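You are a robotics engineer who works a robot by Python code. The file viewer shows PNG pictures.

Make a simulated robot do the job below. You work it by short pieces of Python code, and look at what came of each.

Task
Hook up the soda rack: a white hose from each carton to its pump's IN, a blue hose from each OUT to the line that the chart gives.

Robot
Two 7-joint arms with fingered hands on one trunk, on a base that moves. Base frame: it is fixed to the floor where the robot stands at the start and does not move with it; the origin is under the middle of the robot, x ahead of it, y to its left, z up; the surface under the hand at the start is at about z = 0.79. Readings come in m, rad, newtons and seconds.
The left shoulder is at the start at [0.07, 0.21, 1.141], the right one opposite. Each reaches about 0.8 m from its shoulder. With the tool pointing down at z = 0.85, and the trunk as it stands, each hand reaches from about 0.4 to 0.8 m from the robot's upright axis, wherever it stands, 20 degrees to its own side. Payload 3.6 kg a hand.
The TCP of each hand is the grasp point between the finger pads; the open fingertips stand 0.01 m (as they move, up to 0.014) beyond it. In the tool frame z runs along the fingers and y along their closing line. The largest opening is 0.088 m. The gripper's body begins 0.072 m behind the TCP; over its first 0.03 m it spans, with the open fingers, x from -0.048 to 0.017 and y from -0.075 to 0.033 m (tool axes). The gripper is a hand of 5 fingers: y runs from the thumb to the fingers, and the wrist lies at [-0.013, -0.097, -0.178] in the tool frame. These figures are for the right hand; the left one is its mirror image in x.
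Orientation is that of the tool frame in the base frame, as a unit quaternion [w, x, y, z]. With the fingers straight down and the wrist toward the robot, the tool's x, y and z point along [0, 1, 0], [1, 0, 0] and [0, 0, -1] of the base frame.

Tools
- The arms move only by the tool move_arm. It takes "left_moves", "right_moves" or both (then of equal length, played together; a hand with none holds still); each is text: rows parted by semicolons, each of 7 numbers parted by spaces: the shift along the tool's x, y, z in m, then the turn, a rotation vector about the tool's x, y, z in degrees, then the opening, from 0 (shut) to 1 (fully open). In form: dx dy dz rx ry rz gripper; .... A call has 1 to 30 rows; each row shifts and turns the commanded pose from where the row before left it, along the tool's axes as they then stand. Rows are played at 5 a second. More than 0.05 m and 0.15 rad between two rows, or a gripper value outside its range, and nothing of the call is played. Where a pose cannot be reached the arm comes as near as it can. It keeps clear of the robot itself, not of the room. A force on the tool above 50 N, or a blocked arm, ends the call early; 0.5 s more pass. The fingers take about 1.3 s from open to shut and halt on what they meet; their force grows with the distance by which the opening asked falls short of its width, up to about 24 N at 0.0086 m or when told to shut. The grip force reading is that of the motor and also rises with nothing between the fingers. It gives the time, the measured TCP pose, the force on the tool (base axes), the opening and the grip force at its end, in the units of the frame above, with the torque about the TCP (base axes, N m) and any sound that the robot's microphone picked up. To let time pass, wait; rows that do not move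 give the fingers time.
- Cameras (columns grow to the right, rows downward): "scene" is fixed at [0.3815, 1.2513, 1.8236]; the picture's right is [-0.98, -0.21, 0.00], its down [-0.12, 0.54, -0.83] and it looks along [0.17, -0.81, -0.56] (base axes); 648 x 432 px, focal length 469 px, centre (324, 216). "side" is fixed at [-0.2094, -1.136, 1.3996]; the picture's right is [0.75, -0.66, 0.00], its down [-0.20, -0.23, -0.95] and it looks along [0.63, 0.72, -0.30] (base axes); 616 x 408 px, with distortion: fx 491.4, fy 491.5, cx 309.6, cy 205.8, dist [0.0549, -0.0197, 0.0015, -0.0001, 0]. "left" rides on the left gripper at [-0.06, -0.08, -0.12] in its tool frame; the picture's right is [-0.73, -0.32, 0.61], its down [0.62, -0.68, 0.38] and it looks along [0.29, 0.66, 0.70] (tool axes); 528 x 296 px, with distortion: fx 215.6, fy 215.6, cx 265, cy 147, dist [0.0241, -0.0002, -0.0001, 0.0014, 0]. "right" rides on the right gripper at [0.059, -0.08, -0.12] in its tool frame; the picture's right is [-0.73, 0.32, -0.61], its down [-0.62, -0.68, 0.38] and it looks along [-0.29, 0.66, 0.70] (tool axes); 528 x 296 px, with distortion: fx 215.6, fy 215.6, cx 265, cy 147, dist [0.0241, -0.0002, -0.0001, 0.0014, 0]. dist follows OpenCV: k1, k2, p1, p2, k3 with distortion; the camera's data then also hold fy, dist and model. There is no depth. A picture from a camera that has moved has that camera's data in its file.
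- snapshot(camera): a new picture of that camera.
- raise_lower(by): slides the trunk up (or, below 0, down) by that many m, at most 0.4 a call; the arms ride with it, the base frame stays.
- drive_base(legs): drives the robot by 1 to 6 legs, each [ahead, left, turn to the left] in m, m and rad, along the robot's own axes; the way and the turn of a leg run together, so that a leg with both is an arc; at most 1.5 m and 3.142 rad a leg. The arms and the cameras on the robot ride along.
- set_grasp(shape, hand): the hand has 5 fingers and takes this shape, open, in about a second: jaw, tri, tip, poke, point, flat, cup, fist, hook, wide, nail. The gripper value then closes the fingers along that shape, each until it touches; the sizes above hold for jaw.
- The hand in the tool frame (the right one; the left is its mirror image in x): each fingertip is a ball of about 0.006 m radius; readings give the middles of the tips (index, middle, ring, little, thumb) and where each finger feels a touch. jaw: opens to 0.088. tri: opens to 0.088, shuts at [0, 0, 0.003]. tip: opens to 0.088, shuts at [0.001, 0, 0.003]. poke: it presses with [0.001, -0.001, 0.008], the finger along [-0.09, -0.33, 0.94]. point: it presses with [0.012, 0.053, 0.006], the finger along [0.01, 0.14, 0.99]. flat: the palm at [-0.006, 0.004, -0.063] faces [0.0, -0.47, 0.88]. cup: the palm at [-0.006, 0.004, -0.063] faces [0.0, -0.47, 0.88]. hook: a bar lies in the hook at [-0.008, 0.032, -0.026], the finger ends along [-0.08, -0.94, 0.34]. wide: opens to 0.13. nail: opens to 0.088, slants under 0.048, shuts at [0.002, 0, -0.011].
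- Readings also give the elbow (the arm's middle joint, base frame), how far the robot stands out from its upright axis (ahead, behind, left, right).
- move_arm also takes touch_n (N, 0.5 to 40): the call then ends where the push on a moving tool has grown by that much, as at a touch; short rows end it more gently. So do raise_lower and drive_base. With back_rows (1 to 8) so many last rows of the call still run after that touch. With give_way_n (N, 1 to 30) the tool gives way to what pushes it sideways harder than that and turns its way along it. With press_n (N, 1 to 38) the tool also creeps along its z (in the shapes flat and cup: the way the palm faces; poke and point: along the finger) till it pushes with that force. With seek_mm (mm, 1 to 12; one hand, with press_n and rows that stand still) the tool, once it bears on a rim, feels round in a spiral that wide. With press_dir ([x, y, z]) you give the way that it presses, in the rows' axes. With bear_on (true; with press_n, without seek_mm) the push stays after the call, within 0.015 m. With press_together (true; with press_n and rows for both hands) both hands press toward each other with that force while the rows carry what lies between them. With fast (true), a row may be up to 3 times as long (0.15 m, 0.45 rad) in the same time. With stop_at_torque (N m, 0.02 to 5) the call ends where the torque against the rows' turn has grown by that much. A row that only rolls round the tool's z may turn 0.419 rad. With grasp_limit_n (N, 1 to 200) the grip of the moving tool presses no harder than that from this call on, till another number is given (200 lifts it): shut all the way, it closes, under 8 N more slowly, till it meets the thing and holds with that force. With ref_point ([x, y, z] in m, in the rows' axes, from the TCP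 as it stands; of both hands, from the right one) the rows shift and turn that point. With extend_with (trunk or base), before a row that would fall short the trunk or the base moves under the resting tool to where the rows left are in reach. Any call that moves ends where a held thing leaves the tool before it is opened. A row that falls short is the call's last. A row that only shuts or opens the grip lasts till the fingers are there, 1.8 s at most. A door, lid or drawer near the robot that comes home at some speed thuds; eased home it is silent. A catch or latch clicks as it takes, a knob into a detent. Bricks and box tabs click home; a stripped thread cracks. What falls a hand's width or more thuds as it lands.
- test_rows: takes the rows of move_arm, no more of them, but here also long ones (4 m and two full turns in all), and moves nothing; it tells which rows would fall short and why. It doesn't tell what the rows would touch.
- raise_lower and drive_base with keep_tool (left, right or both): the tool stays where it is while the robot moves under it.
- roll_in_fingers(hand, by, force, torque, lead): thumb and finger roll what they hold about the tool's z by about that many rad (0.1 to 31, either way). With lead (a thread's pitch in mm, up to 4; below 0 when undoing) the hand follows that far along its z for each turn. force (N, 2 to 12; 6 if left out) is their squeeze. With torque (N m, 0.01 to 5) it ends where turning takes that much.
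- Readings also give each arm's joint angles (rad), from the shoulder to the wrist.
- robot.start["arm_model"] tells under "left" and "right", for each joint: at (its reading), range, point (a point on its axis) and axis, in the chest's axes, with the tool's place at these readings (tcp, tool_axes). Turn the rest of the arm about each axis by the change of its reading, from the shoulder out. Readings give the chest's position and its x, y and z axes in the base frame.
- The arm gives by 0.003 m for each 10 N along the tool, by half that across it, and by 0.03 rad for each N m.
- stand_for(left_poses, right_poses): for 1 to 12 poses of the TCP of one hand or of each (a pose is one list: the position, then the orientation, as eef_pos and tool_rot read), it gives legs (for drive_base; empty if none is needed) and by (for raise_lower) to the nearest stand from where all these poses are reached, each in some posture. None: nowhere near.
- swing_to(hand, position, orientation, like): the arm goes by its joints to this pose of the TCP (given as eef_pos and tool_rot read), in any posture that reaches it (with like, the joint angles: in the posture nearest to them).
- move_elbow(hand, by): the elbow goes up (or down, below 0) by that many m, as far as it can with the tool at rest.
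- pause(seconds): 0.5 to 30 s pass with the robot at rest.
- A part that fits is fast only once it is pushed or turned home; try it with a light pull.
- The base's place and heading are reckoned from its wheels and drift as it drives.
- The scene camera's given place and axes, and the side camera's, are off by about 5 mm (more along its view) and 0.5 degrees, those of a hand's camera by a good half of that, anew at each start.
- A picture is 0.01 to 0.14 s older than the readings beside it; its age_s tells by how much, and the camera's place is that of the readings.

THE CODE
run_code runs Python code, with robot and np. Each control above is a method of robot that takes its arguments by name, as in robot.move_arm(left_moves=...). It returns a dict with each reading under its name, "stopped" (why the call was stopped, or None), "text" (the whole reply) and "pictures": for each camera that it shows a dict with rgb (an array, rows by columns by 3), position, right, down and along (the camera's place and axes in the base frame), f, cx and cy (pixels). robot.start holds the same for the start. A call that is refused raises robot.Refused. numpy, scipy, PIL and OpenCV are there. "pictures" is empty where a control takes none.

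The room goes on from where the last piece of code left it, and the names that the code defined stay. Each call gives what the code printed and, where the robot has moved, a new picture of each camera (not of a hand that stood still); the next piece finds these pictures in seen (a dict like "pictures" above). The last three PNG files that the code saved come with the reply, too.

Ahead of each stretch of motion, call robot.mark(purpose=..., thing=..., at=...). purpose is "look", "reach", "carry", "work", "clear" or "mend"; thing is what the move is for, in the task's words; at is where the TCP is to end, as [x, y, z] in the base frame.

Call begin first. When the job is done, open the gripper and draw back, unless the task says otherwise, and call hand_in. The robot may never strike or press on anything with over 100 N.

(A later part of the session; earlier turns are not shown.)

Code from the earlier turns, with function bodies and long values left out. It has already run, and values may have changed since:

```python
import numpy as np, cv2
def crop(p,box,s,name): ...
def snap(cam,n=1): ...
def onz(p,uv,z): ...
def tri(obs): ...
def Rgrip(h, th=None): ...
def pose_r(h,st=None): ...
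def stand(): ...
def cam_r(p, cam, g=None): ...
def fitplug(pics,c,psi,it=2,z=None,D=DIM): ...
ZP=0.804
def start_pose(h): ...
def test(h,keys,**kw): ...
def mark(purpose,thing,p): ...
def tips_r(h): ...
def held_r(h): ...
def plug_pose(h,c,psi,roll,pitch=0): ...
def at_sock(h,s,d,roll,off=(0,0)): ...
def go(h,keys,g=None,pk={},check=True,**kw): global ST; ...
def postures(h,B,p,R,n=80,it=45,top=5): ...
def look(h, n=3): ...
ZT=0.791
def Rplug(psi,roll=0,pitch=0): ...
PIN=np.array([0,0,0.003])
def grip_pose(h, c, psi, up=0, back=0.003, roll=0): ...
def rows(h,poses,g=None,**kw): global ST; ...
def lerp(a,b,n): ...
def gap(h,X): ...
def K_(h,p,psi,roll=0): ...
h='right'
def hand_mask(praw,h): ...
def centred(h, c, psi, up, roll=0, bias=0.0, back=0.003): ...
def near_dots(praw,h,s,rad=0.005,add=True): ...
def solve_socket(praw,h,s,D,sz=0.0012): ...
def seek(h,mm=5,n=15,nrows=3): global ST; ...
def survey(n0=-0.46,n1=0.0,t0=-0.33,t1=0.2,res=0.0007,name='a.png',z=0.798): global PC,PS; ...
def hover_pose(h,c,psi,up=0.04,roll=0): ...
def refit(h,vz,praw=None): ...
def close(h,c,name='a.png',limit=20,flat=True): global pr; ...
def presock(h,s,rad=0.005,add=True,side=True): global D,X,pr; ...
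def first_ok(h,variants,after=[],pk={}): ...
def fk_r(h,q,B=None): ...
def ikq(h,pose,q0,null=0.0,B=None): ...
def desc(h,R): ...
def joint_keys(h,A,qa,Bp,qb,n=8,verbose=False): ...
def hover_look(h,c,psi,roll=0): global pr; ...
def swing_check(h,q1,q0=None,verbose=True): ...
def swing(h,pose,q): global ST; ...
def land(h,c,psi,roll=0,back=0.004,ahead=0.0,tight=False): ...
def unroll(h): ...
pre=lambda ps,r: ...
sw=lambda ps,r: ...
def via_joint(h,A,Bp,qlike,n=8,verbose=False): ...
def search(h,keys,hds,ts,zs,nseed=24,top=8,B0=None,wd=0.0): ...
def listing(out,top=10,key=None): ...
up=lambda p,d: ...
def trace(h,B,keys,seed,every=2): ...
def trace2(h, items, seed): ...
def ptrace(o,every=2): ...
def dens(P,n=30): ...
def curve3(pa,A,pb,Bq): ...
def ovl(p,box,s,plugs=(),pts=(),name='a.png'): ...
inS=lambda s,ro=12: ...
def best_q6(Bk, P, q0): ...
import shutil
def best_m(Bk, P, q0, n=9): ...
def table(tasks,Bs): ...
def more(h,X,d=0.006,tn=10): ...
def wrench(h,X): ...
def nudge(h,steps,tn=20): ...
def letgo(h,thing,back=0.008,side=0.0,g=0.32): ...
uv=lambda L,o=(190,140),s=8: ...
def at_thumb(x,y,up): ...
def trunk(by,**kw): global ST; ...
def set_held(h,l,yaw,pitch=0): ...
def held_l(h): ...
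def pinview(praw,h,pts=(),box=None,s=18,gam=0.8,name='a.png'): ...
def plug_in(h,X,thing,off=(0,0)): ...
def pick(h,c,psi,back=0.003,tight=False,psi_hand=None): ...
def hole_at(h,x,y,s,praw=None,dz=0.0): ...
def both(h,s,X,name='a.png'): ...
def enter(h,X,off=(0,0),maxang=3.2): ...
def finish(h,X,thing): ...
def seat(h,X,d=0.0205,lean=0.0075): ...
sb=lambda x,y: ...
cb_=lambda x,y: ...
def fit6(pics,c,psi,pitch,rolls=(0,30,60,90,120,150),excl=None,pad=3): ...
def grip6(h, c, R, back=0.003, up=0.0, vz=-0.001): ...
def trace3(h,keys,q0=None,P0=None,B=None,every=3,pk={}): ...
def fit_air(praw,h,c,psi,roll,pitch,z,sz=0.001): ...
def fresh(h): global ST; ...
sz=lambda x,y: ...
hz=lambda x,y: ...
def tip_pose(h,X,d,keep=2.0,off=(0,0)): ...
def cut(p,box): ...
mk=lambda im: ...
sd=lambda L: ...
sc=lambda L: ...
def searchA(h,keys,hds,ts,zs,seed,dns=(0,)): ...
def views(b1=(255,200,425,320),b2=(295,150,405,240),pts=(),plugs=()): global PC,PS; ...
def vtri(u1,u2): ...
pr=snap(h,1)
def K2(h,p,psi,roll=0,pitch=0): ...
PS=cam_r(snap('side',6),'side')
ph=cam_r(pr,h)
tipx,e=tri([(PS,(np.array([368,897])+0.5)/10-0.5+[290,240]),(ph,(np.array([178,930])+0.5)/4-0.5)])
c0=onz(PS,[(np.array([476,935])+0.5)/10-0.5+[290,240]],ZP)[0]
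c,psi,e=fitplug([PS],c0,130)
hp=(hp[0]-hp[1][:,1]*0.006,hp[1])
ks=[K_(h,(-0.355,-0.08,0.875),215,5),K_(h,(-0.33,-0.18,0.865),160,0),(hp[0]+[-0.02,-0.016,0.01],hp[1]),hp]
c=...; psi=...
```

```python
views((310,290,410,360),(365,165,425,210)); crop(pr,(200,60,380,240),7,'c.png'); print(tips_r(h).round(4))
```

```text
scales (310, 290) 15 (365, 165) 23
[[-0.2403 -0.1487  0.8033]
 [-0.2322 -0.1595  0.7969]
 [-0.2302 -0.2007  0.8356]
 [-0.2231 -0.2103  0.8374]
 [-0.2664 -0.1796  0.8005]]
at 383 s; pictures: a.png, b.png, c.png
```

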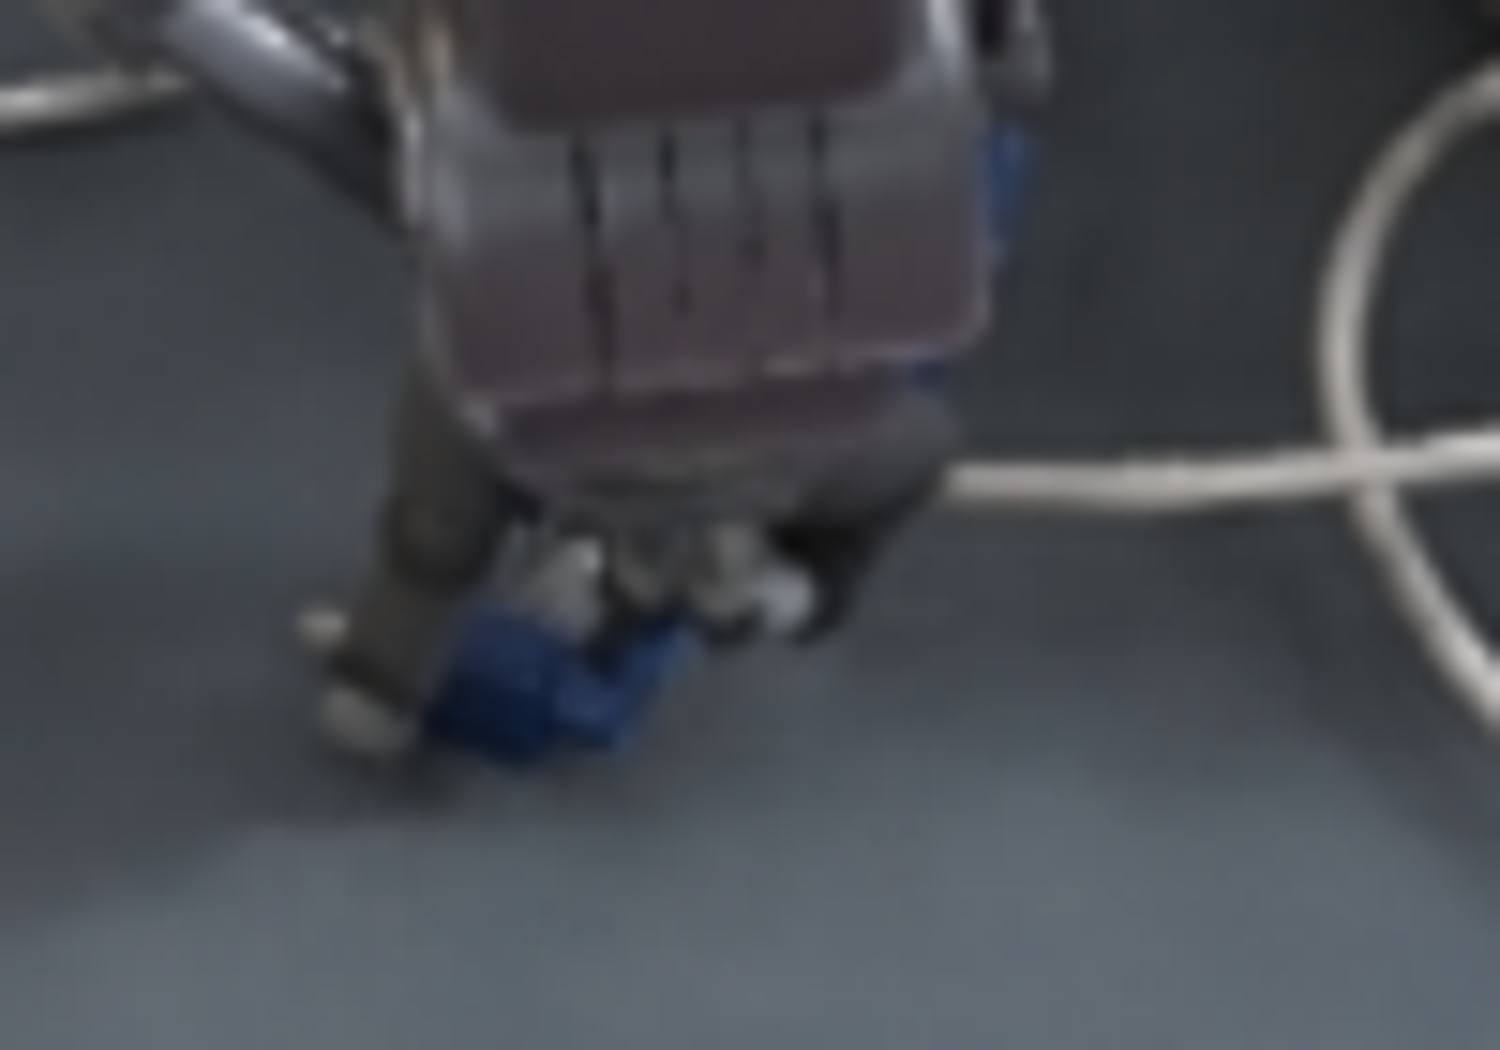

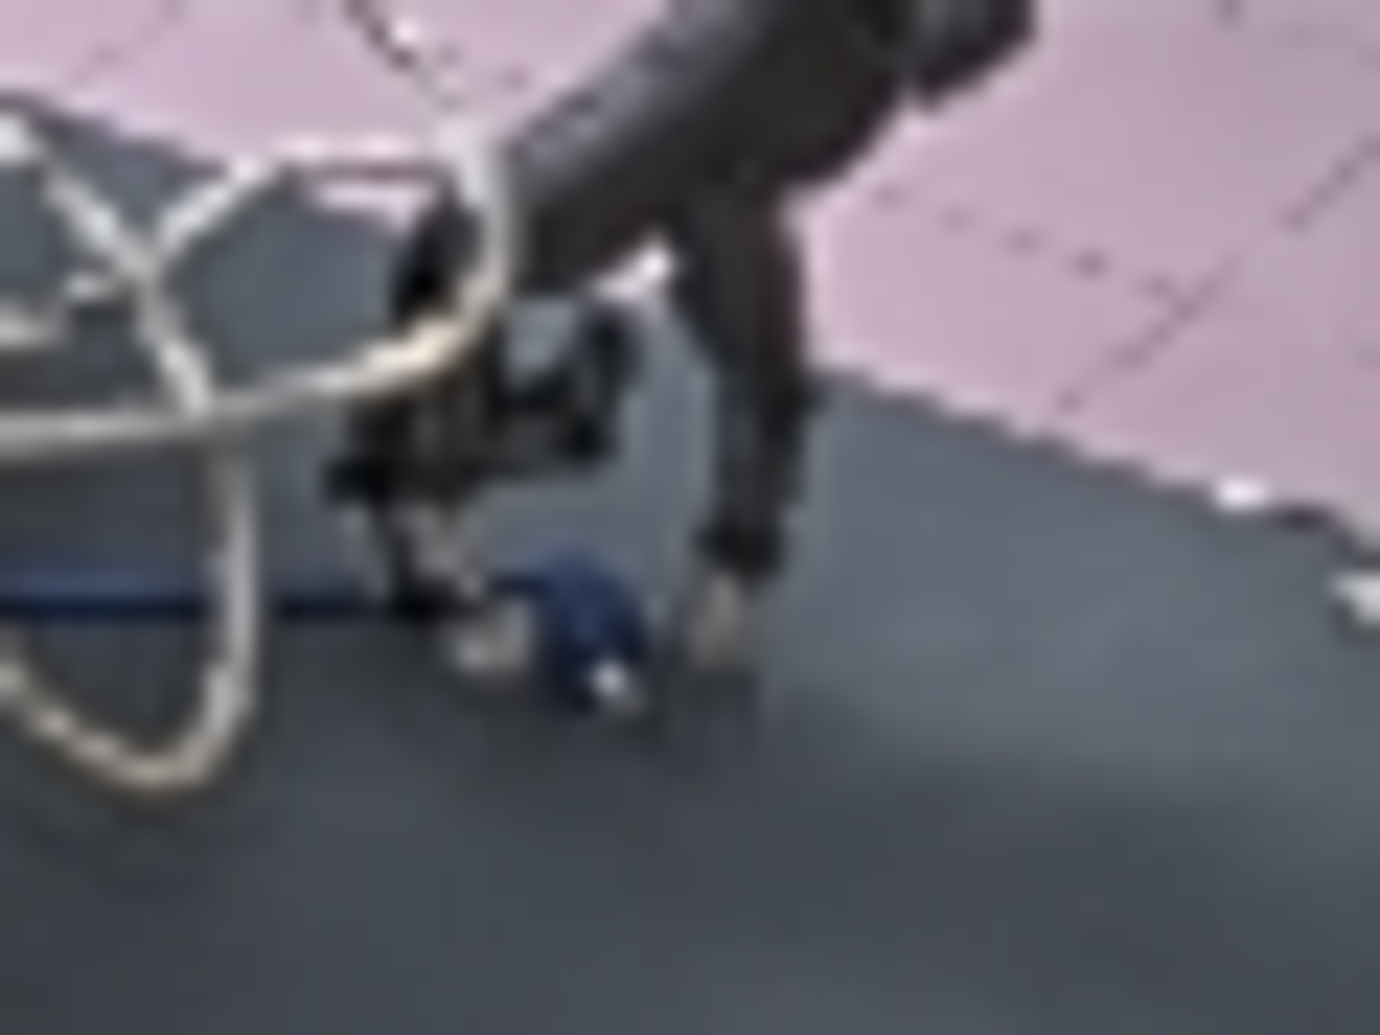

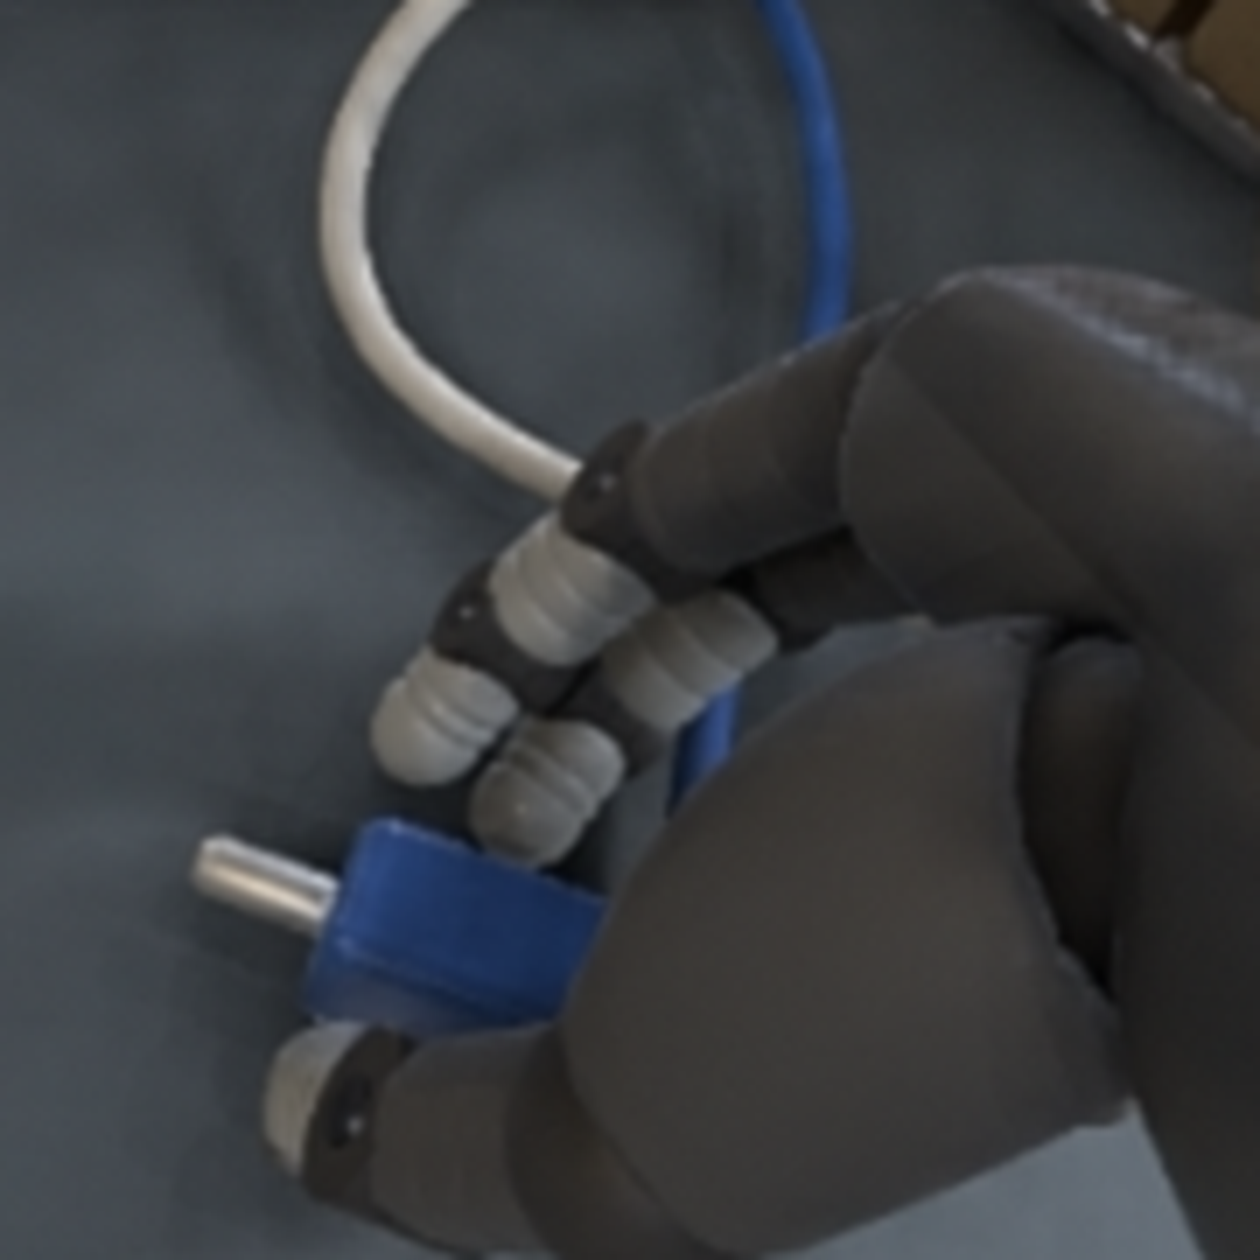

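```python
c=np.array([-0.2484,-0.1714,0.798]); psi=131.6
a=start_pose(h); b=centred(h,c,psi+14,0,0,0.0,0.003); b[0][2]=a[0][2]+0.0008; e=(up(b[0],-0.0008),b[1])
rows(h,lerp(a,b,4)+[e]); print((tips_r(h)[[0,1,4],2]-ZT).round(4))
c,psi=hover_look(h,c,psi); pt,R=pose_r(h); l=Rgrip(h)@(R.T@(c-pt)-PIN); print('plug in grip axes',l.round(4)); shutil.copy('a.png','b.png')
if 0.0008<l[0]<0.005: print(close(h,c)); unroll(h); print(held_l(h))
```

```text
right p [-0.2446 -0.1712  0.8035] F [-0.1 -0.   0.2] w 0.0255 gf 0.0 q [ 0.97  2.01 -2.38  1.76  0.75  0.64  0.92] t 385.2
   tips [[7.3, 19.4, 2.9], [-0.3, -20.4, 2.3]] touch [[-9.8, 17.5, 10.3]]
[0.0131 0.0072 0.0102]
table fit shift mm [ 0.9 -0.5  0. ] psi 132.0 e 12.9
[-0.2475 -0.1719  0.798 ] 132.0 [ 19.4  18.9 -20.4]
plug in grip axes [ 0.0012  0.0017 -0.0021]
right p [-0.2445 -0.1712  0.8033] F [ 0.5 -0.2  2. ] w 0.0095 gf 19.6 q [ 0.97  2.01 -2.38  1.76  0.75  0.64  0.92] t 386.6
   tips [[9.3, 11.4, 2.9], [-0.6, -12.2, 3.5]] touch [[9.2, 8.4, 2.8], [-7.9, 8.3, 3.5], [-0.3, -8.9, 3.8]]
from table [ 0.9  0.4 -0.5]
held: centre [ 0.4  0.5 -0.9] tip [27.9  0.1 -0.9] roll/pitch/yaw [-9.   0.1 -0.9] change [-0.6  0.1 -0.  -9.   0.1 -0.9] e 17.2
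True
(array([ 0.4,  0.5, -0.9]), array([-0. , -0. , -0.9]))
at 387 s; pictures: scene, right, side, b.png, a.png
```

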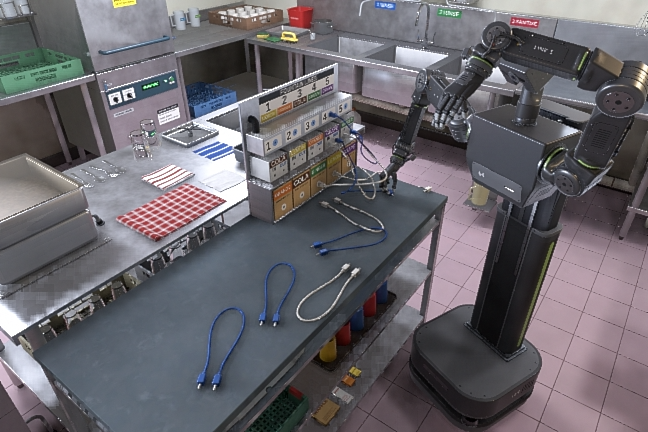

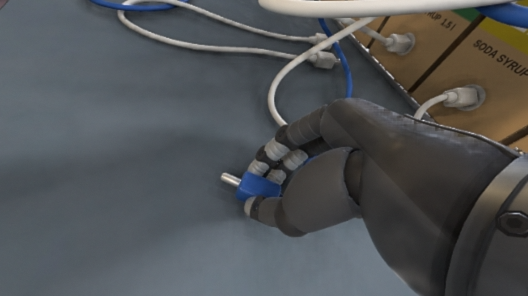

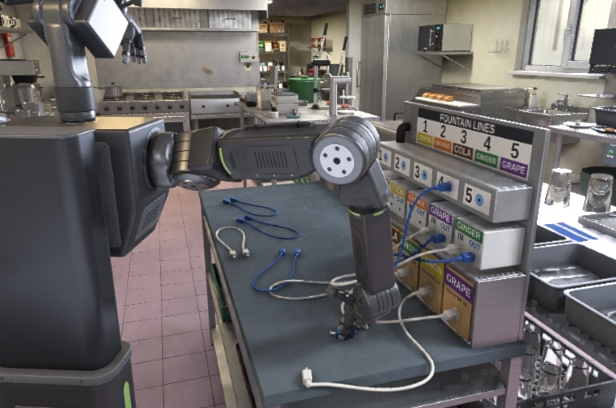

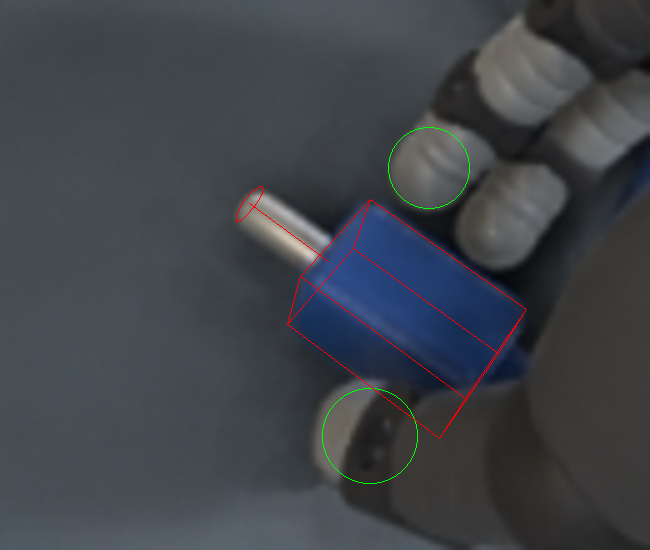

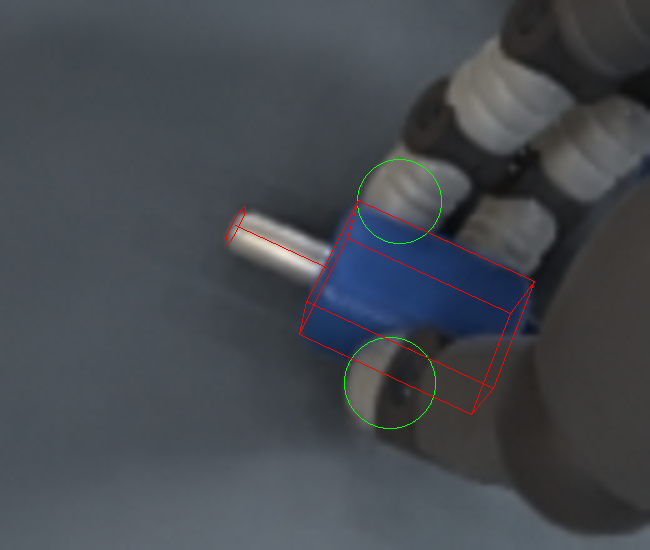

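```python
s='L5'; c_,Rp=held_r(h)
k1=[plug_pose(h,c_+[-0.02,-0.003,0.02],147,0),plug_pose(h,(-0.345,-0.12,0.84),175,0),plug_pose(h,(-0.36,-0.07,0.90),215,8),plug_pose(h,(-0.31,-0.06,0.99),260,15)]
q1=trace3(h,k1,every=4); B2_=stand(); B2_[3]+=0.10
k2=[plug_pose(h,(-0.22,-0.12,1.13),310,15),plug_pose(h,(-0.10,-0.215,1.125),350,10),at_sock(h,s,0.05,10),at_sock(h,s,0.024,10)]
trace3(h,k2,q0=q1,P0=(up(k1[-1][0],0.10),k1[-1][1]),B=B2_,every=4)
mark('carry','blue hose plug to line 5 (GRAPE)',k2[-1][0])
if go(h,k1,pk=dict(vs=0.04)): trunk(0.10); views((255,170,480,350),(300,100,420,235))
```

```text
0.48 [-0.32 -0.13  0.84] [ 0.61  2.02 -2.02  2.03  0.53  0.57  0.85]
   0.33 [-0.35 -0.09  0.88] [ 0.12  2.07 -1.36  2.19  0.03  0.52  1.2 ]
   0.28 [-0.35 -0.07  0.93] [-0.16  2.22 -0.84  2.23 -0.36  0.71  1.47]
   0.26 [-0.32 -0.06  0.99] [-0.11  2.31 -0.6   2.22 -0.65  1.04  1.5 ]
   0.26 [-0.31 -0.06  0.99] [-0.09  2.3  -0.57  2.22 -0.7   1.09  1.5 ]
  min margin 0.25 min |q6| 0.51 17 rows
   0.18 [-0.26 -0.09  1.11] [ 0.    2.35 -0.63  2.23 -0.91  1.24  1.13]
   0.12 [-0.2  -0.14  1.13] [ 0.13  2.45 -0.83  2.24 -1.2   1.22  0.61]
   0.13 [-0.11 -0.21  1.13] [ 0.26  2.44 -1.16  2.09 -1.58  1.01  0.01]
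   0.33 [-0.01 -0.23  1.1 ] [ 0.27  2.24 -1.23  1.72 -1.63  0.87 -0.35]
  min margin 0.11 min |q6| 0.87 15 rows
go 17 rows; off mm [ 0.7  0.4 -1.4] deg [-0.03  0.24 -0.12]
right p [-0.3104 -0.0577  0.9919] F [-0.7 -0.4 -0.3] w 0.0105 gf 14.1 q [-0.11  2.35 -0.59  2.23 -0.65  1.06  1.44] t 390.8
   tips [[7.3, 12.1, 3.5], [-0.9, -13.3, 2.2]] touch [[6.8, 7.9, 4.2], [-7.8, 8.3, 2.5], [0.5, -10.2, 2.7]]
right p [-0.3107 -0.0577  1.0927] F [ 0.2 -1.4 -0.7] w 0.0105 gf 14.1 q [-0.11  2.34 -0.58  2.24 -0.66  1.06  1.46] t 392.6
   tips [[7.3, 12.1, 3.5], [-0.9, -13.3, 2.2]] touch [[6.8, 7.8, 4.0], [-8.2, 7.7, 2.6], [-0.2, -9.3, 3.5]]
[-0.75  -0.099  1.185  1.296]
scales (255, 170) 6 (300, 100) 11
at 393 s; pictures: scene, right, left, side, a.png, b.png
```

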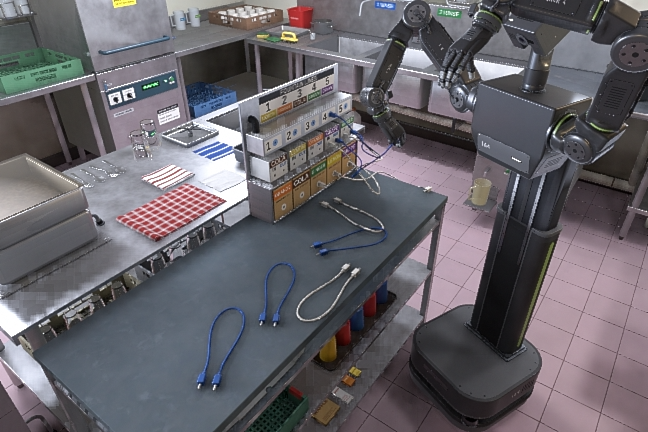

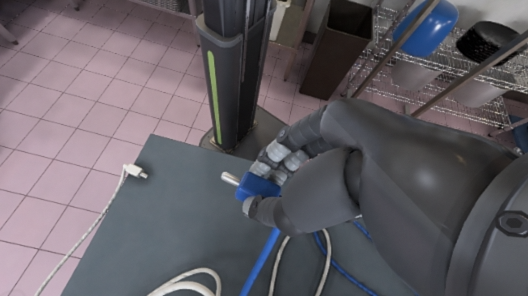

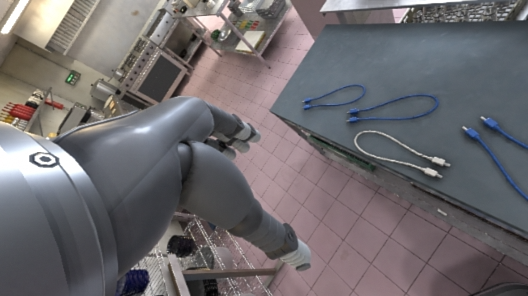

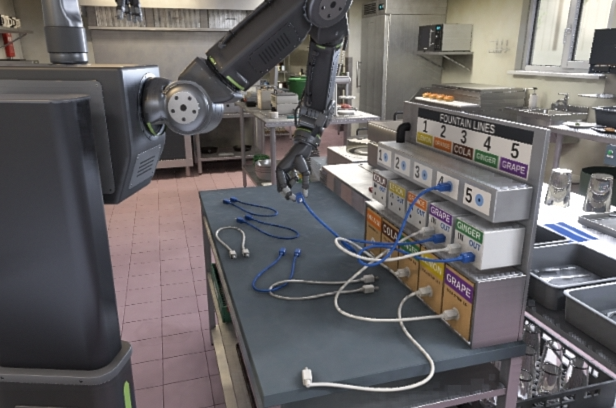

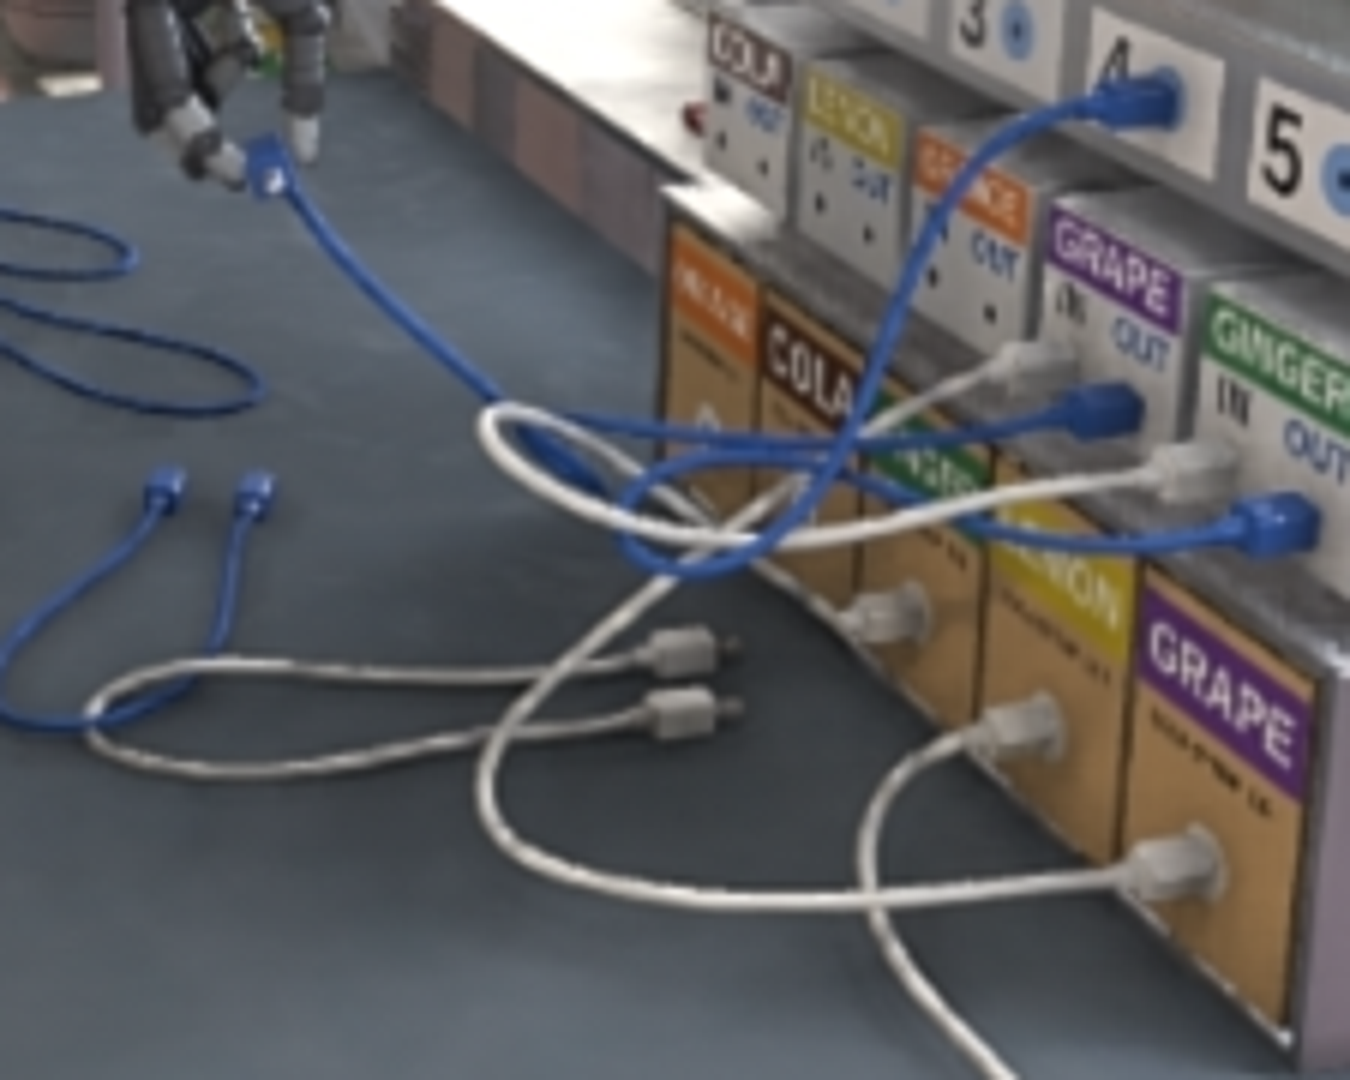

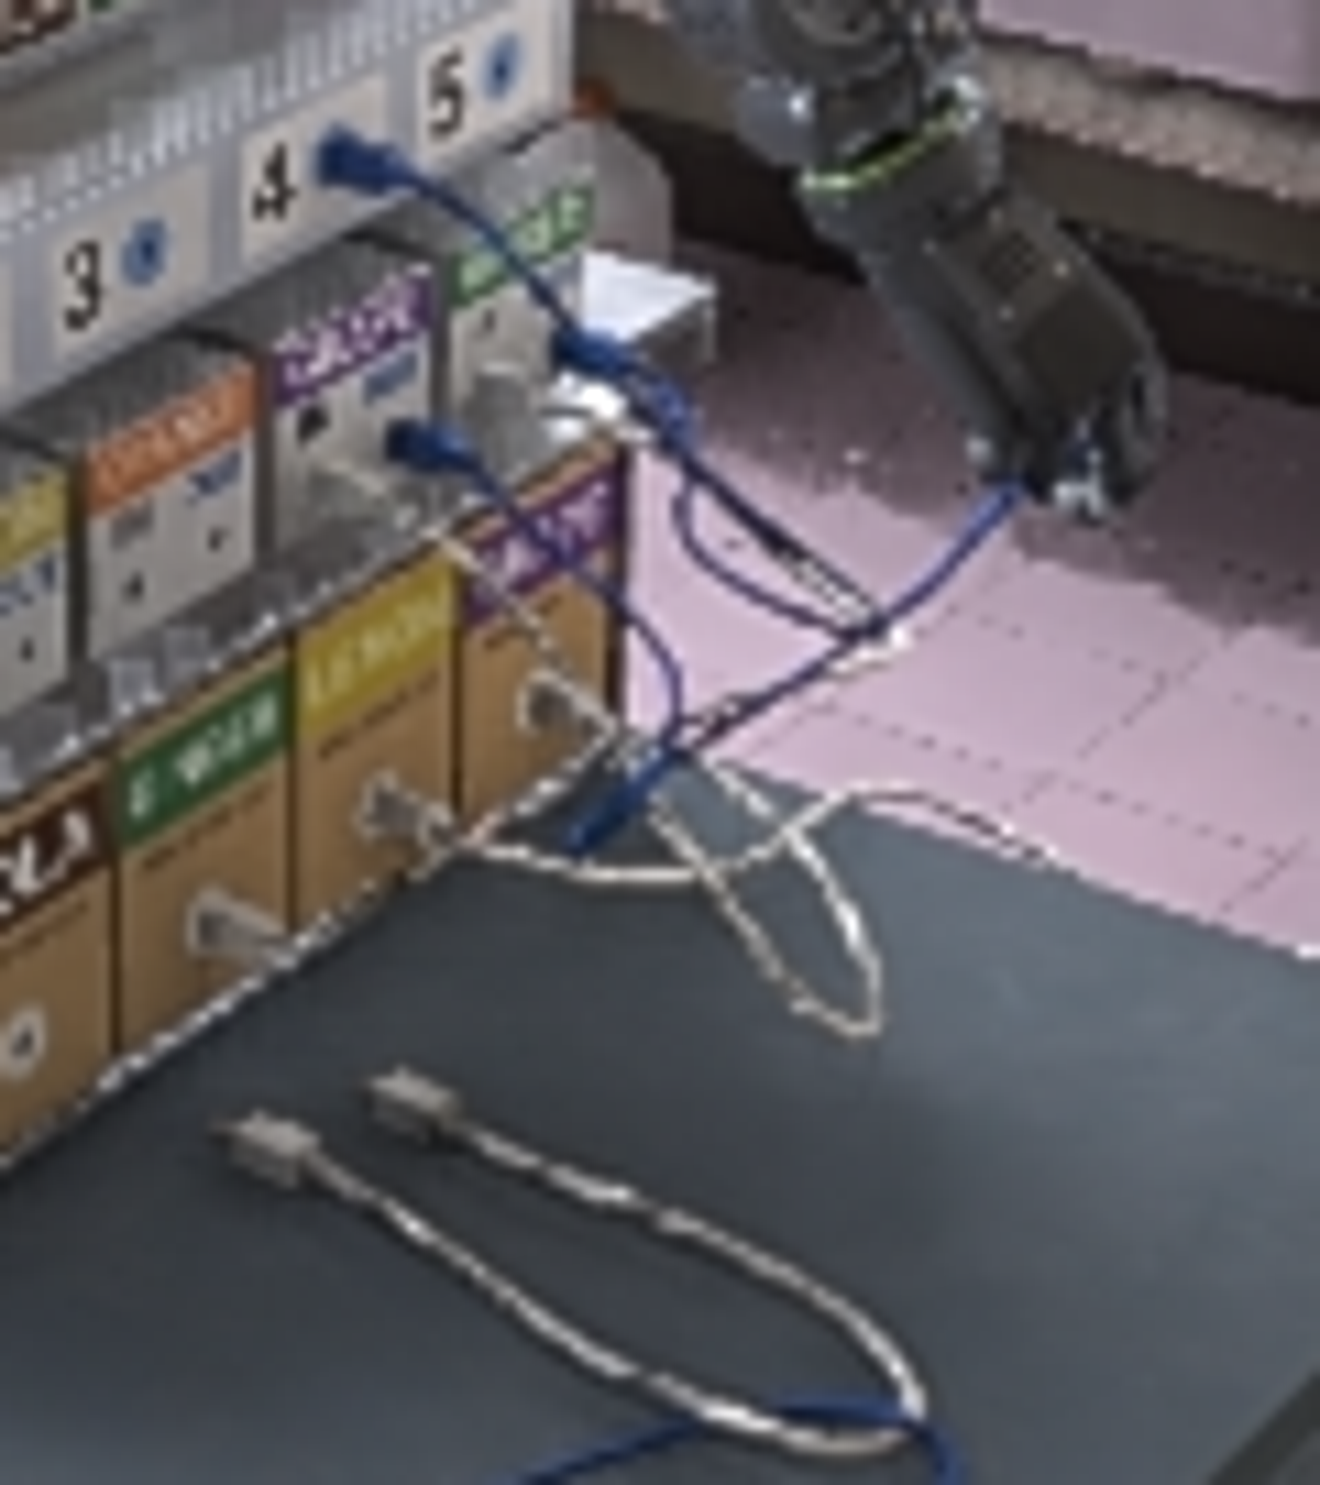

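```python
PS=cam_r(snap('side',16),'side'); PC=cam_r(snap('scene',16),'scene')
b1=(320,220,410,280); b2=(315,135,395,195); s1=18; s2=20; VW=(b1,s1,b2,s2)
ovl(PS,b1,s1,name='a.png'); ovl(PC,b2,s2,name='b.png')
```

```text
at 393 s; pictures: a.png, b.png
```

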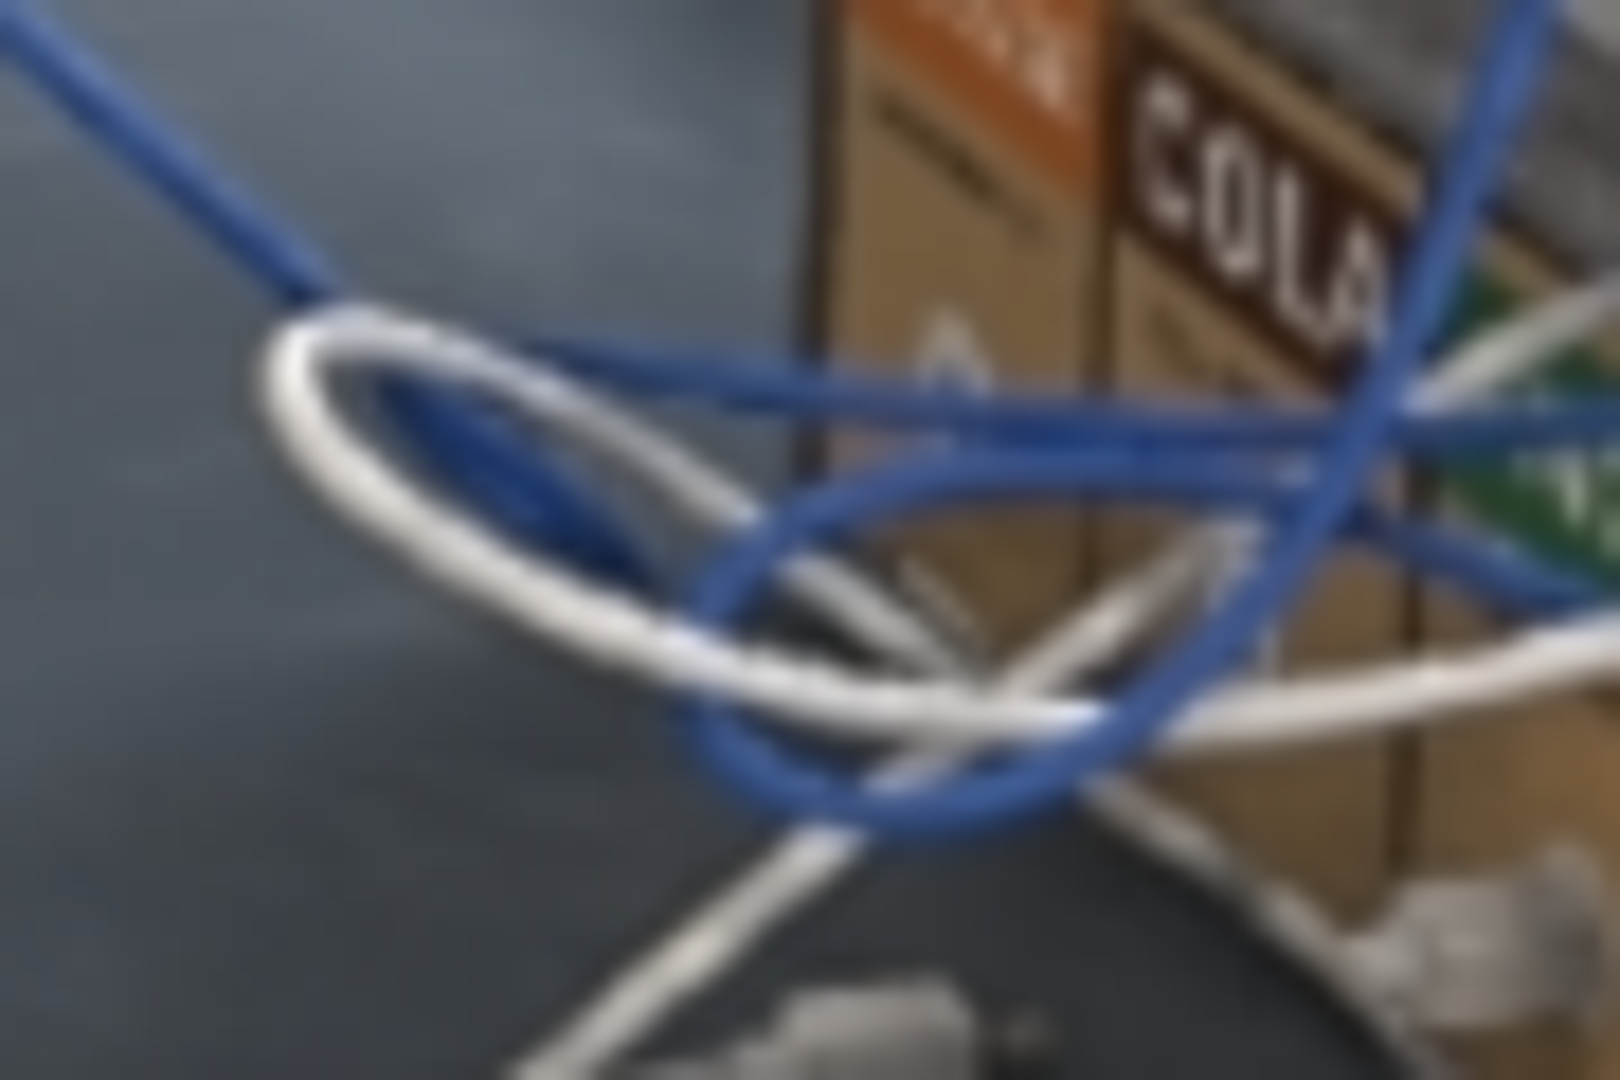

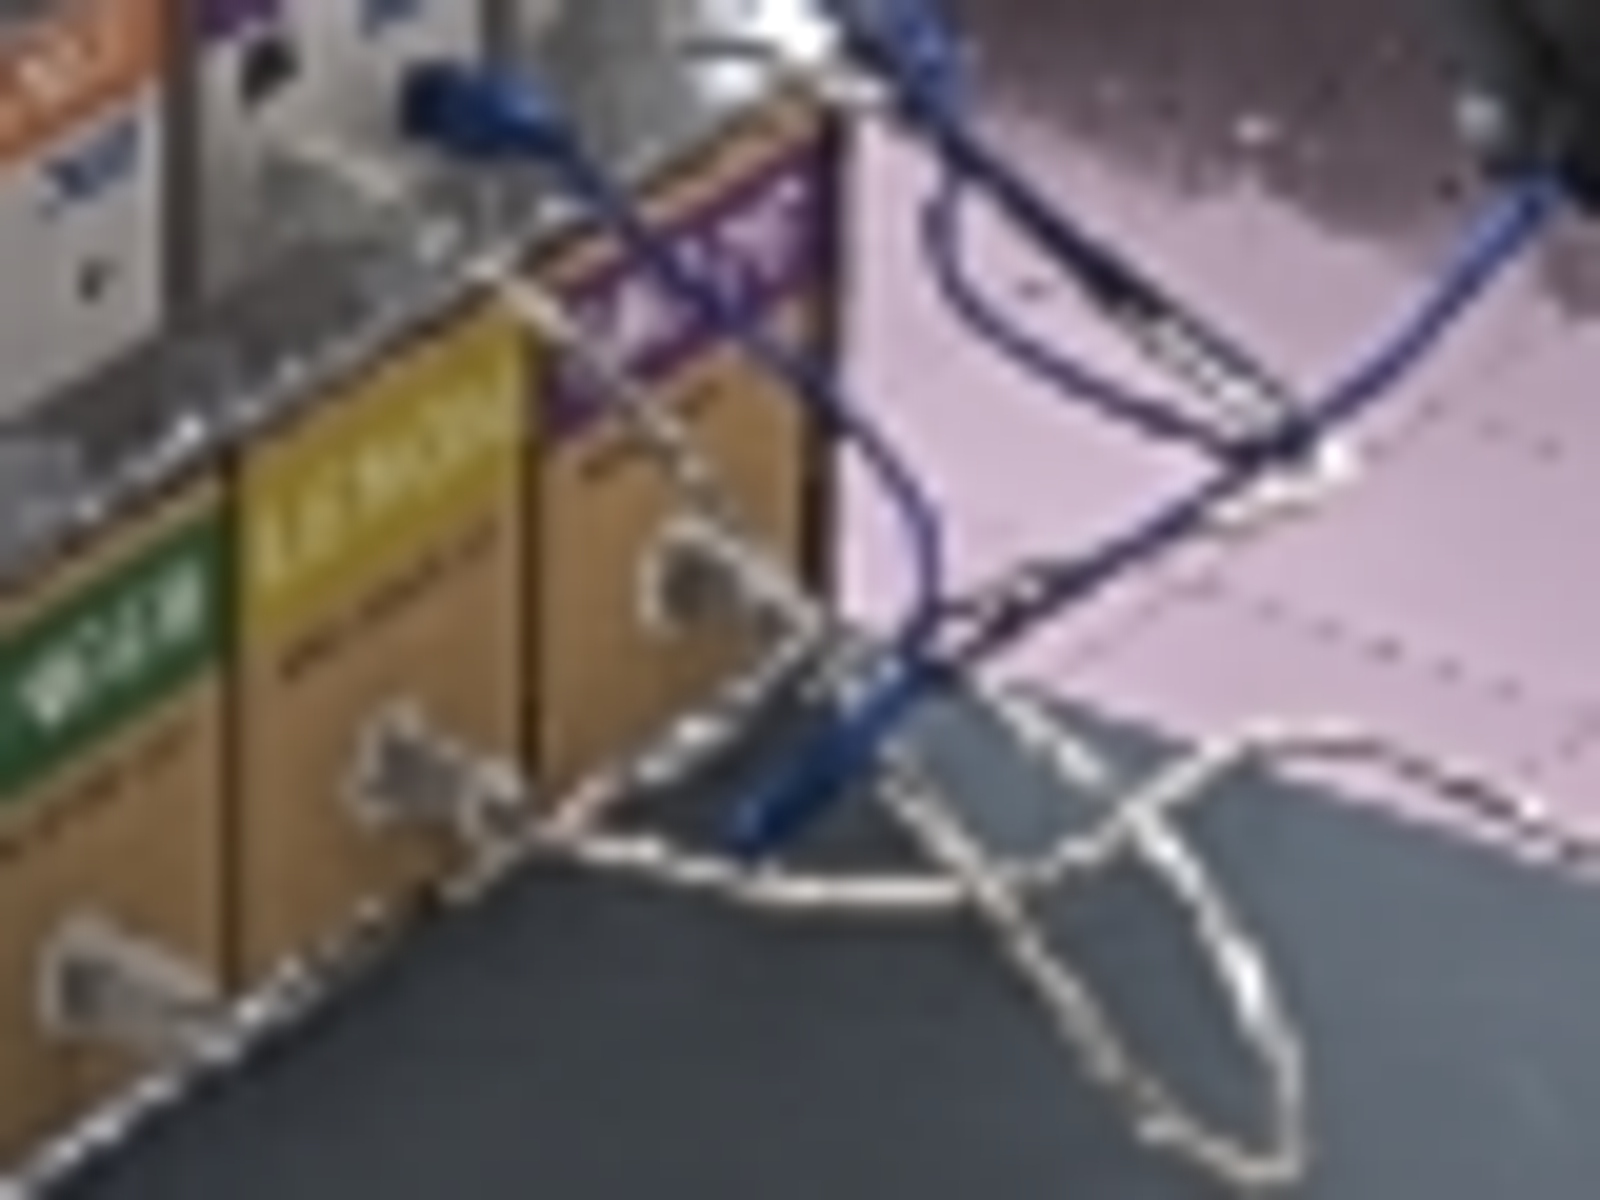

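```python
k2=[plug_pose(h,(-0.25,-0.14,1.125),295,18),plug_pose(h,(-0.11,-0.225,1.125),345,12),at_sock(h,s,0.05,10),at_sock(h,s,0.024,10)]
trace3(h,k2,every=4)
if go(h,k2):
    pr=look(h,4); D=near_dots(pr,h,s,0.005,True); X=solve_socket(pr,h,s,D); gap(h,X); both(h,s,X)
```

```text
0.16 [-0.27 -0.12  1.12] [ 0.12  2.41 -0.77  2.3  -0.95  1.2   1.12]
   0.1 [-0.19 -0.18  1.13] [ 0.23  2.47 -1.    2.25 -1.28  1.18  0.57]
   0.13 [-0.1  -0.22  1.12] [ 0.32  2.44 -1.22  2.07 -1.58  1.   -0.01]
   0.33 [-0.01 -0.23  1.1 ] [ 0.29  2.24 -1.24  1.72 -1.63  0.88 -0.35]
  min margin 0.09 min |q6| 0.88 15 rows
go 15 rows; off mm [-0.1 -0.   1.6] deg [-0.14 -0.05  0.07]
right p [-0.0107 -0.2303  1.1042] F [-0.2  1.3  0.6] w 0.0095 gf 13.4 q [ 0.35  2.24 -1.26  1.73 -1.66  0.91 -0.35] t 396.8
   tips [[7.3, 12.1, 3.5], [-0.1, -12.1, 3.2]] touch [[8.3, 7.9, 3.3], [-7.6, 7.8, 2.9], [0.3, -9.3, 3.7]]
{}
no holes seen
body front - socket mm [-23.6   0.3   0.9] axis [1.    0.001 0.   ]
at 397 s; pictures: scene, right, side, a.png
```

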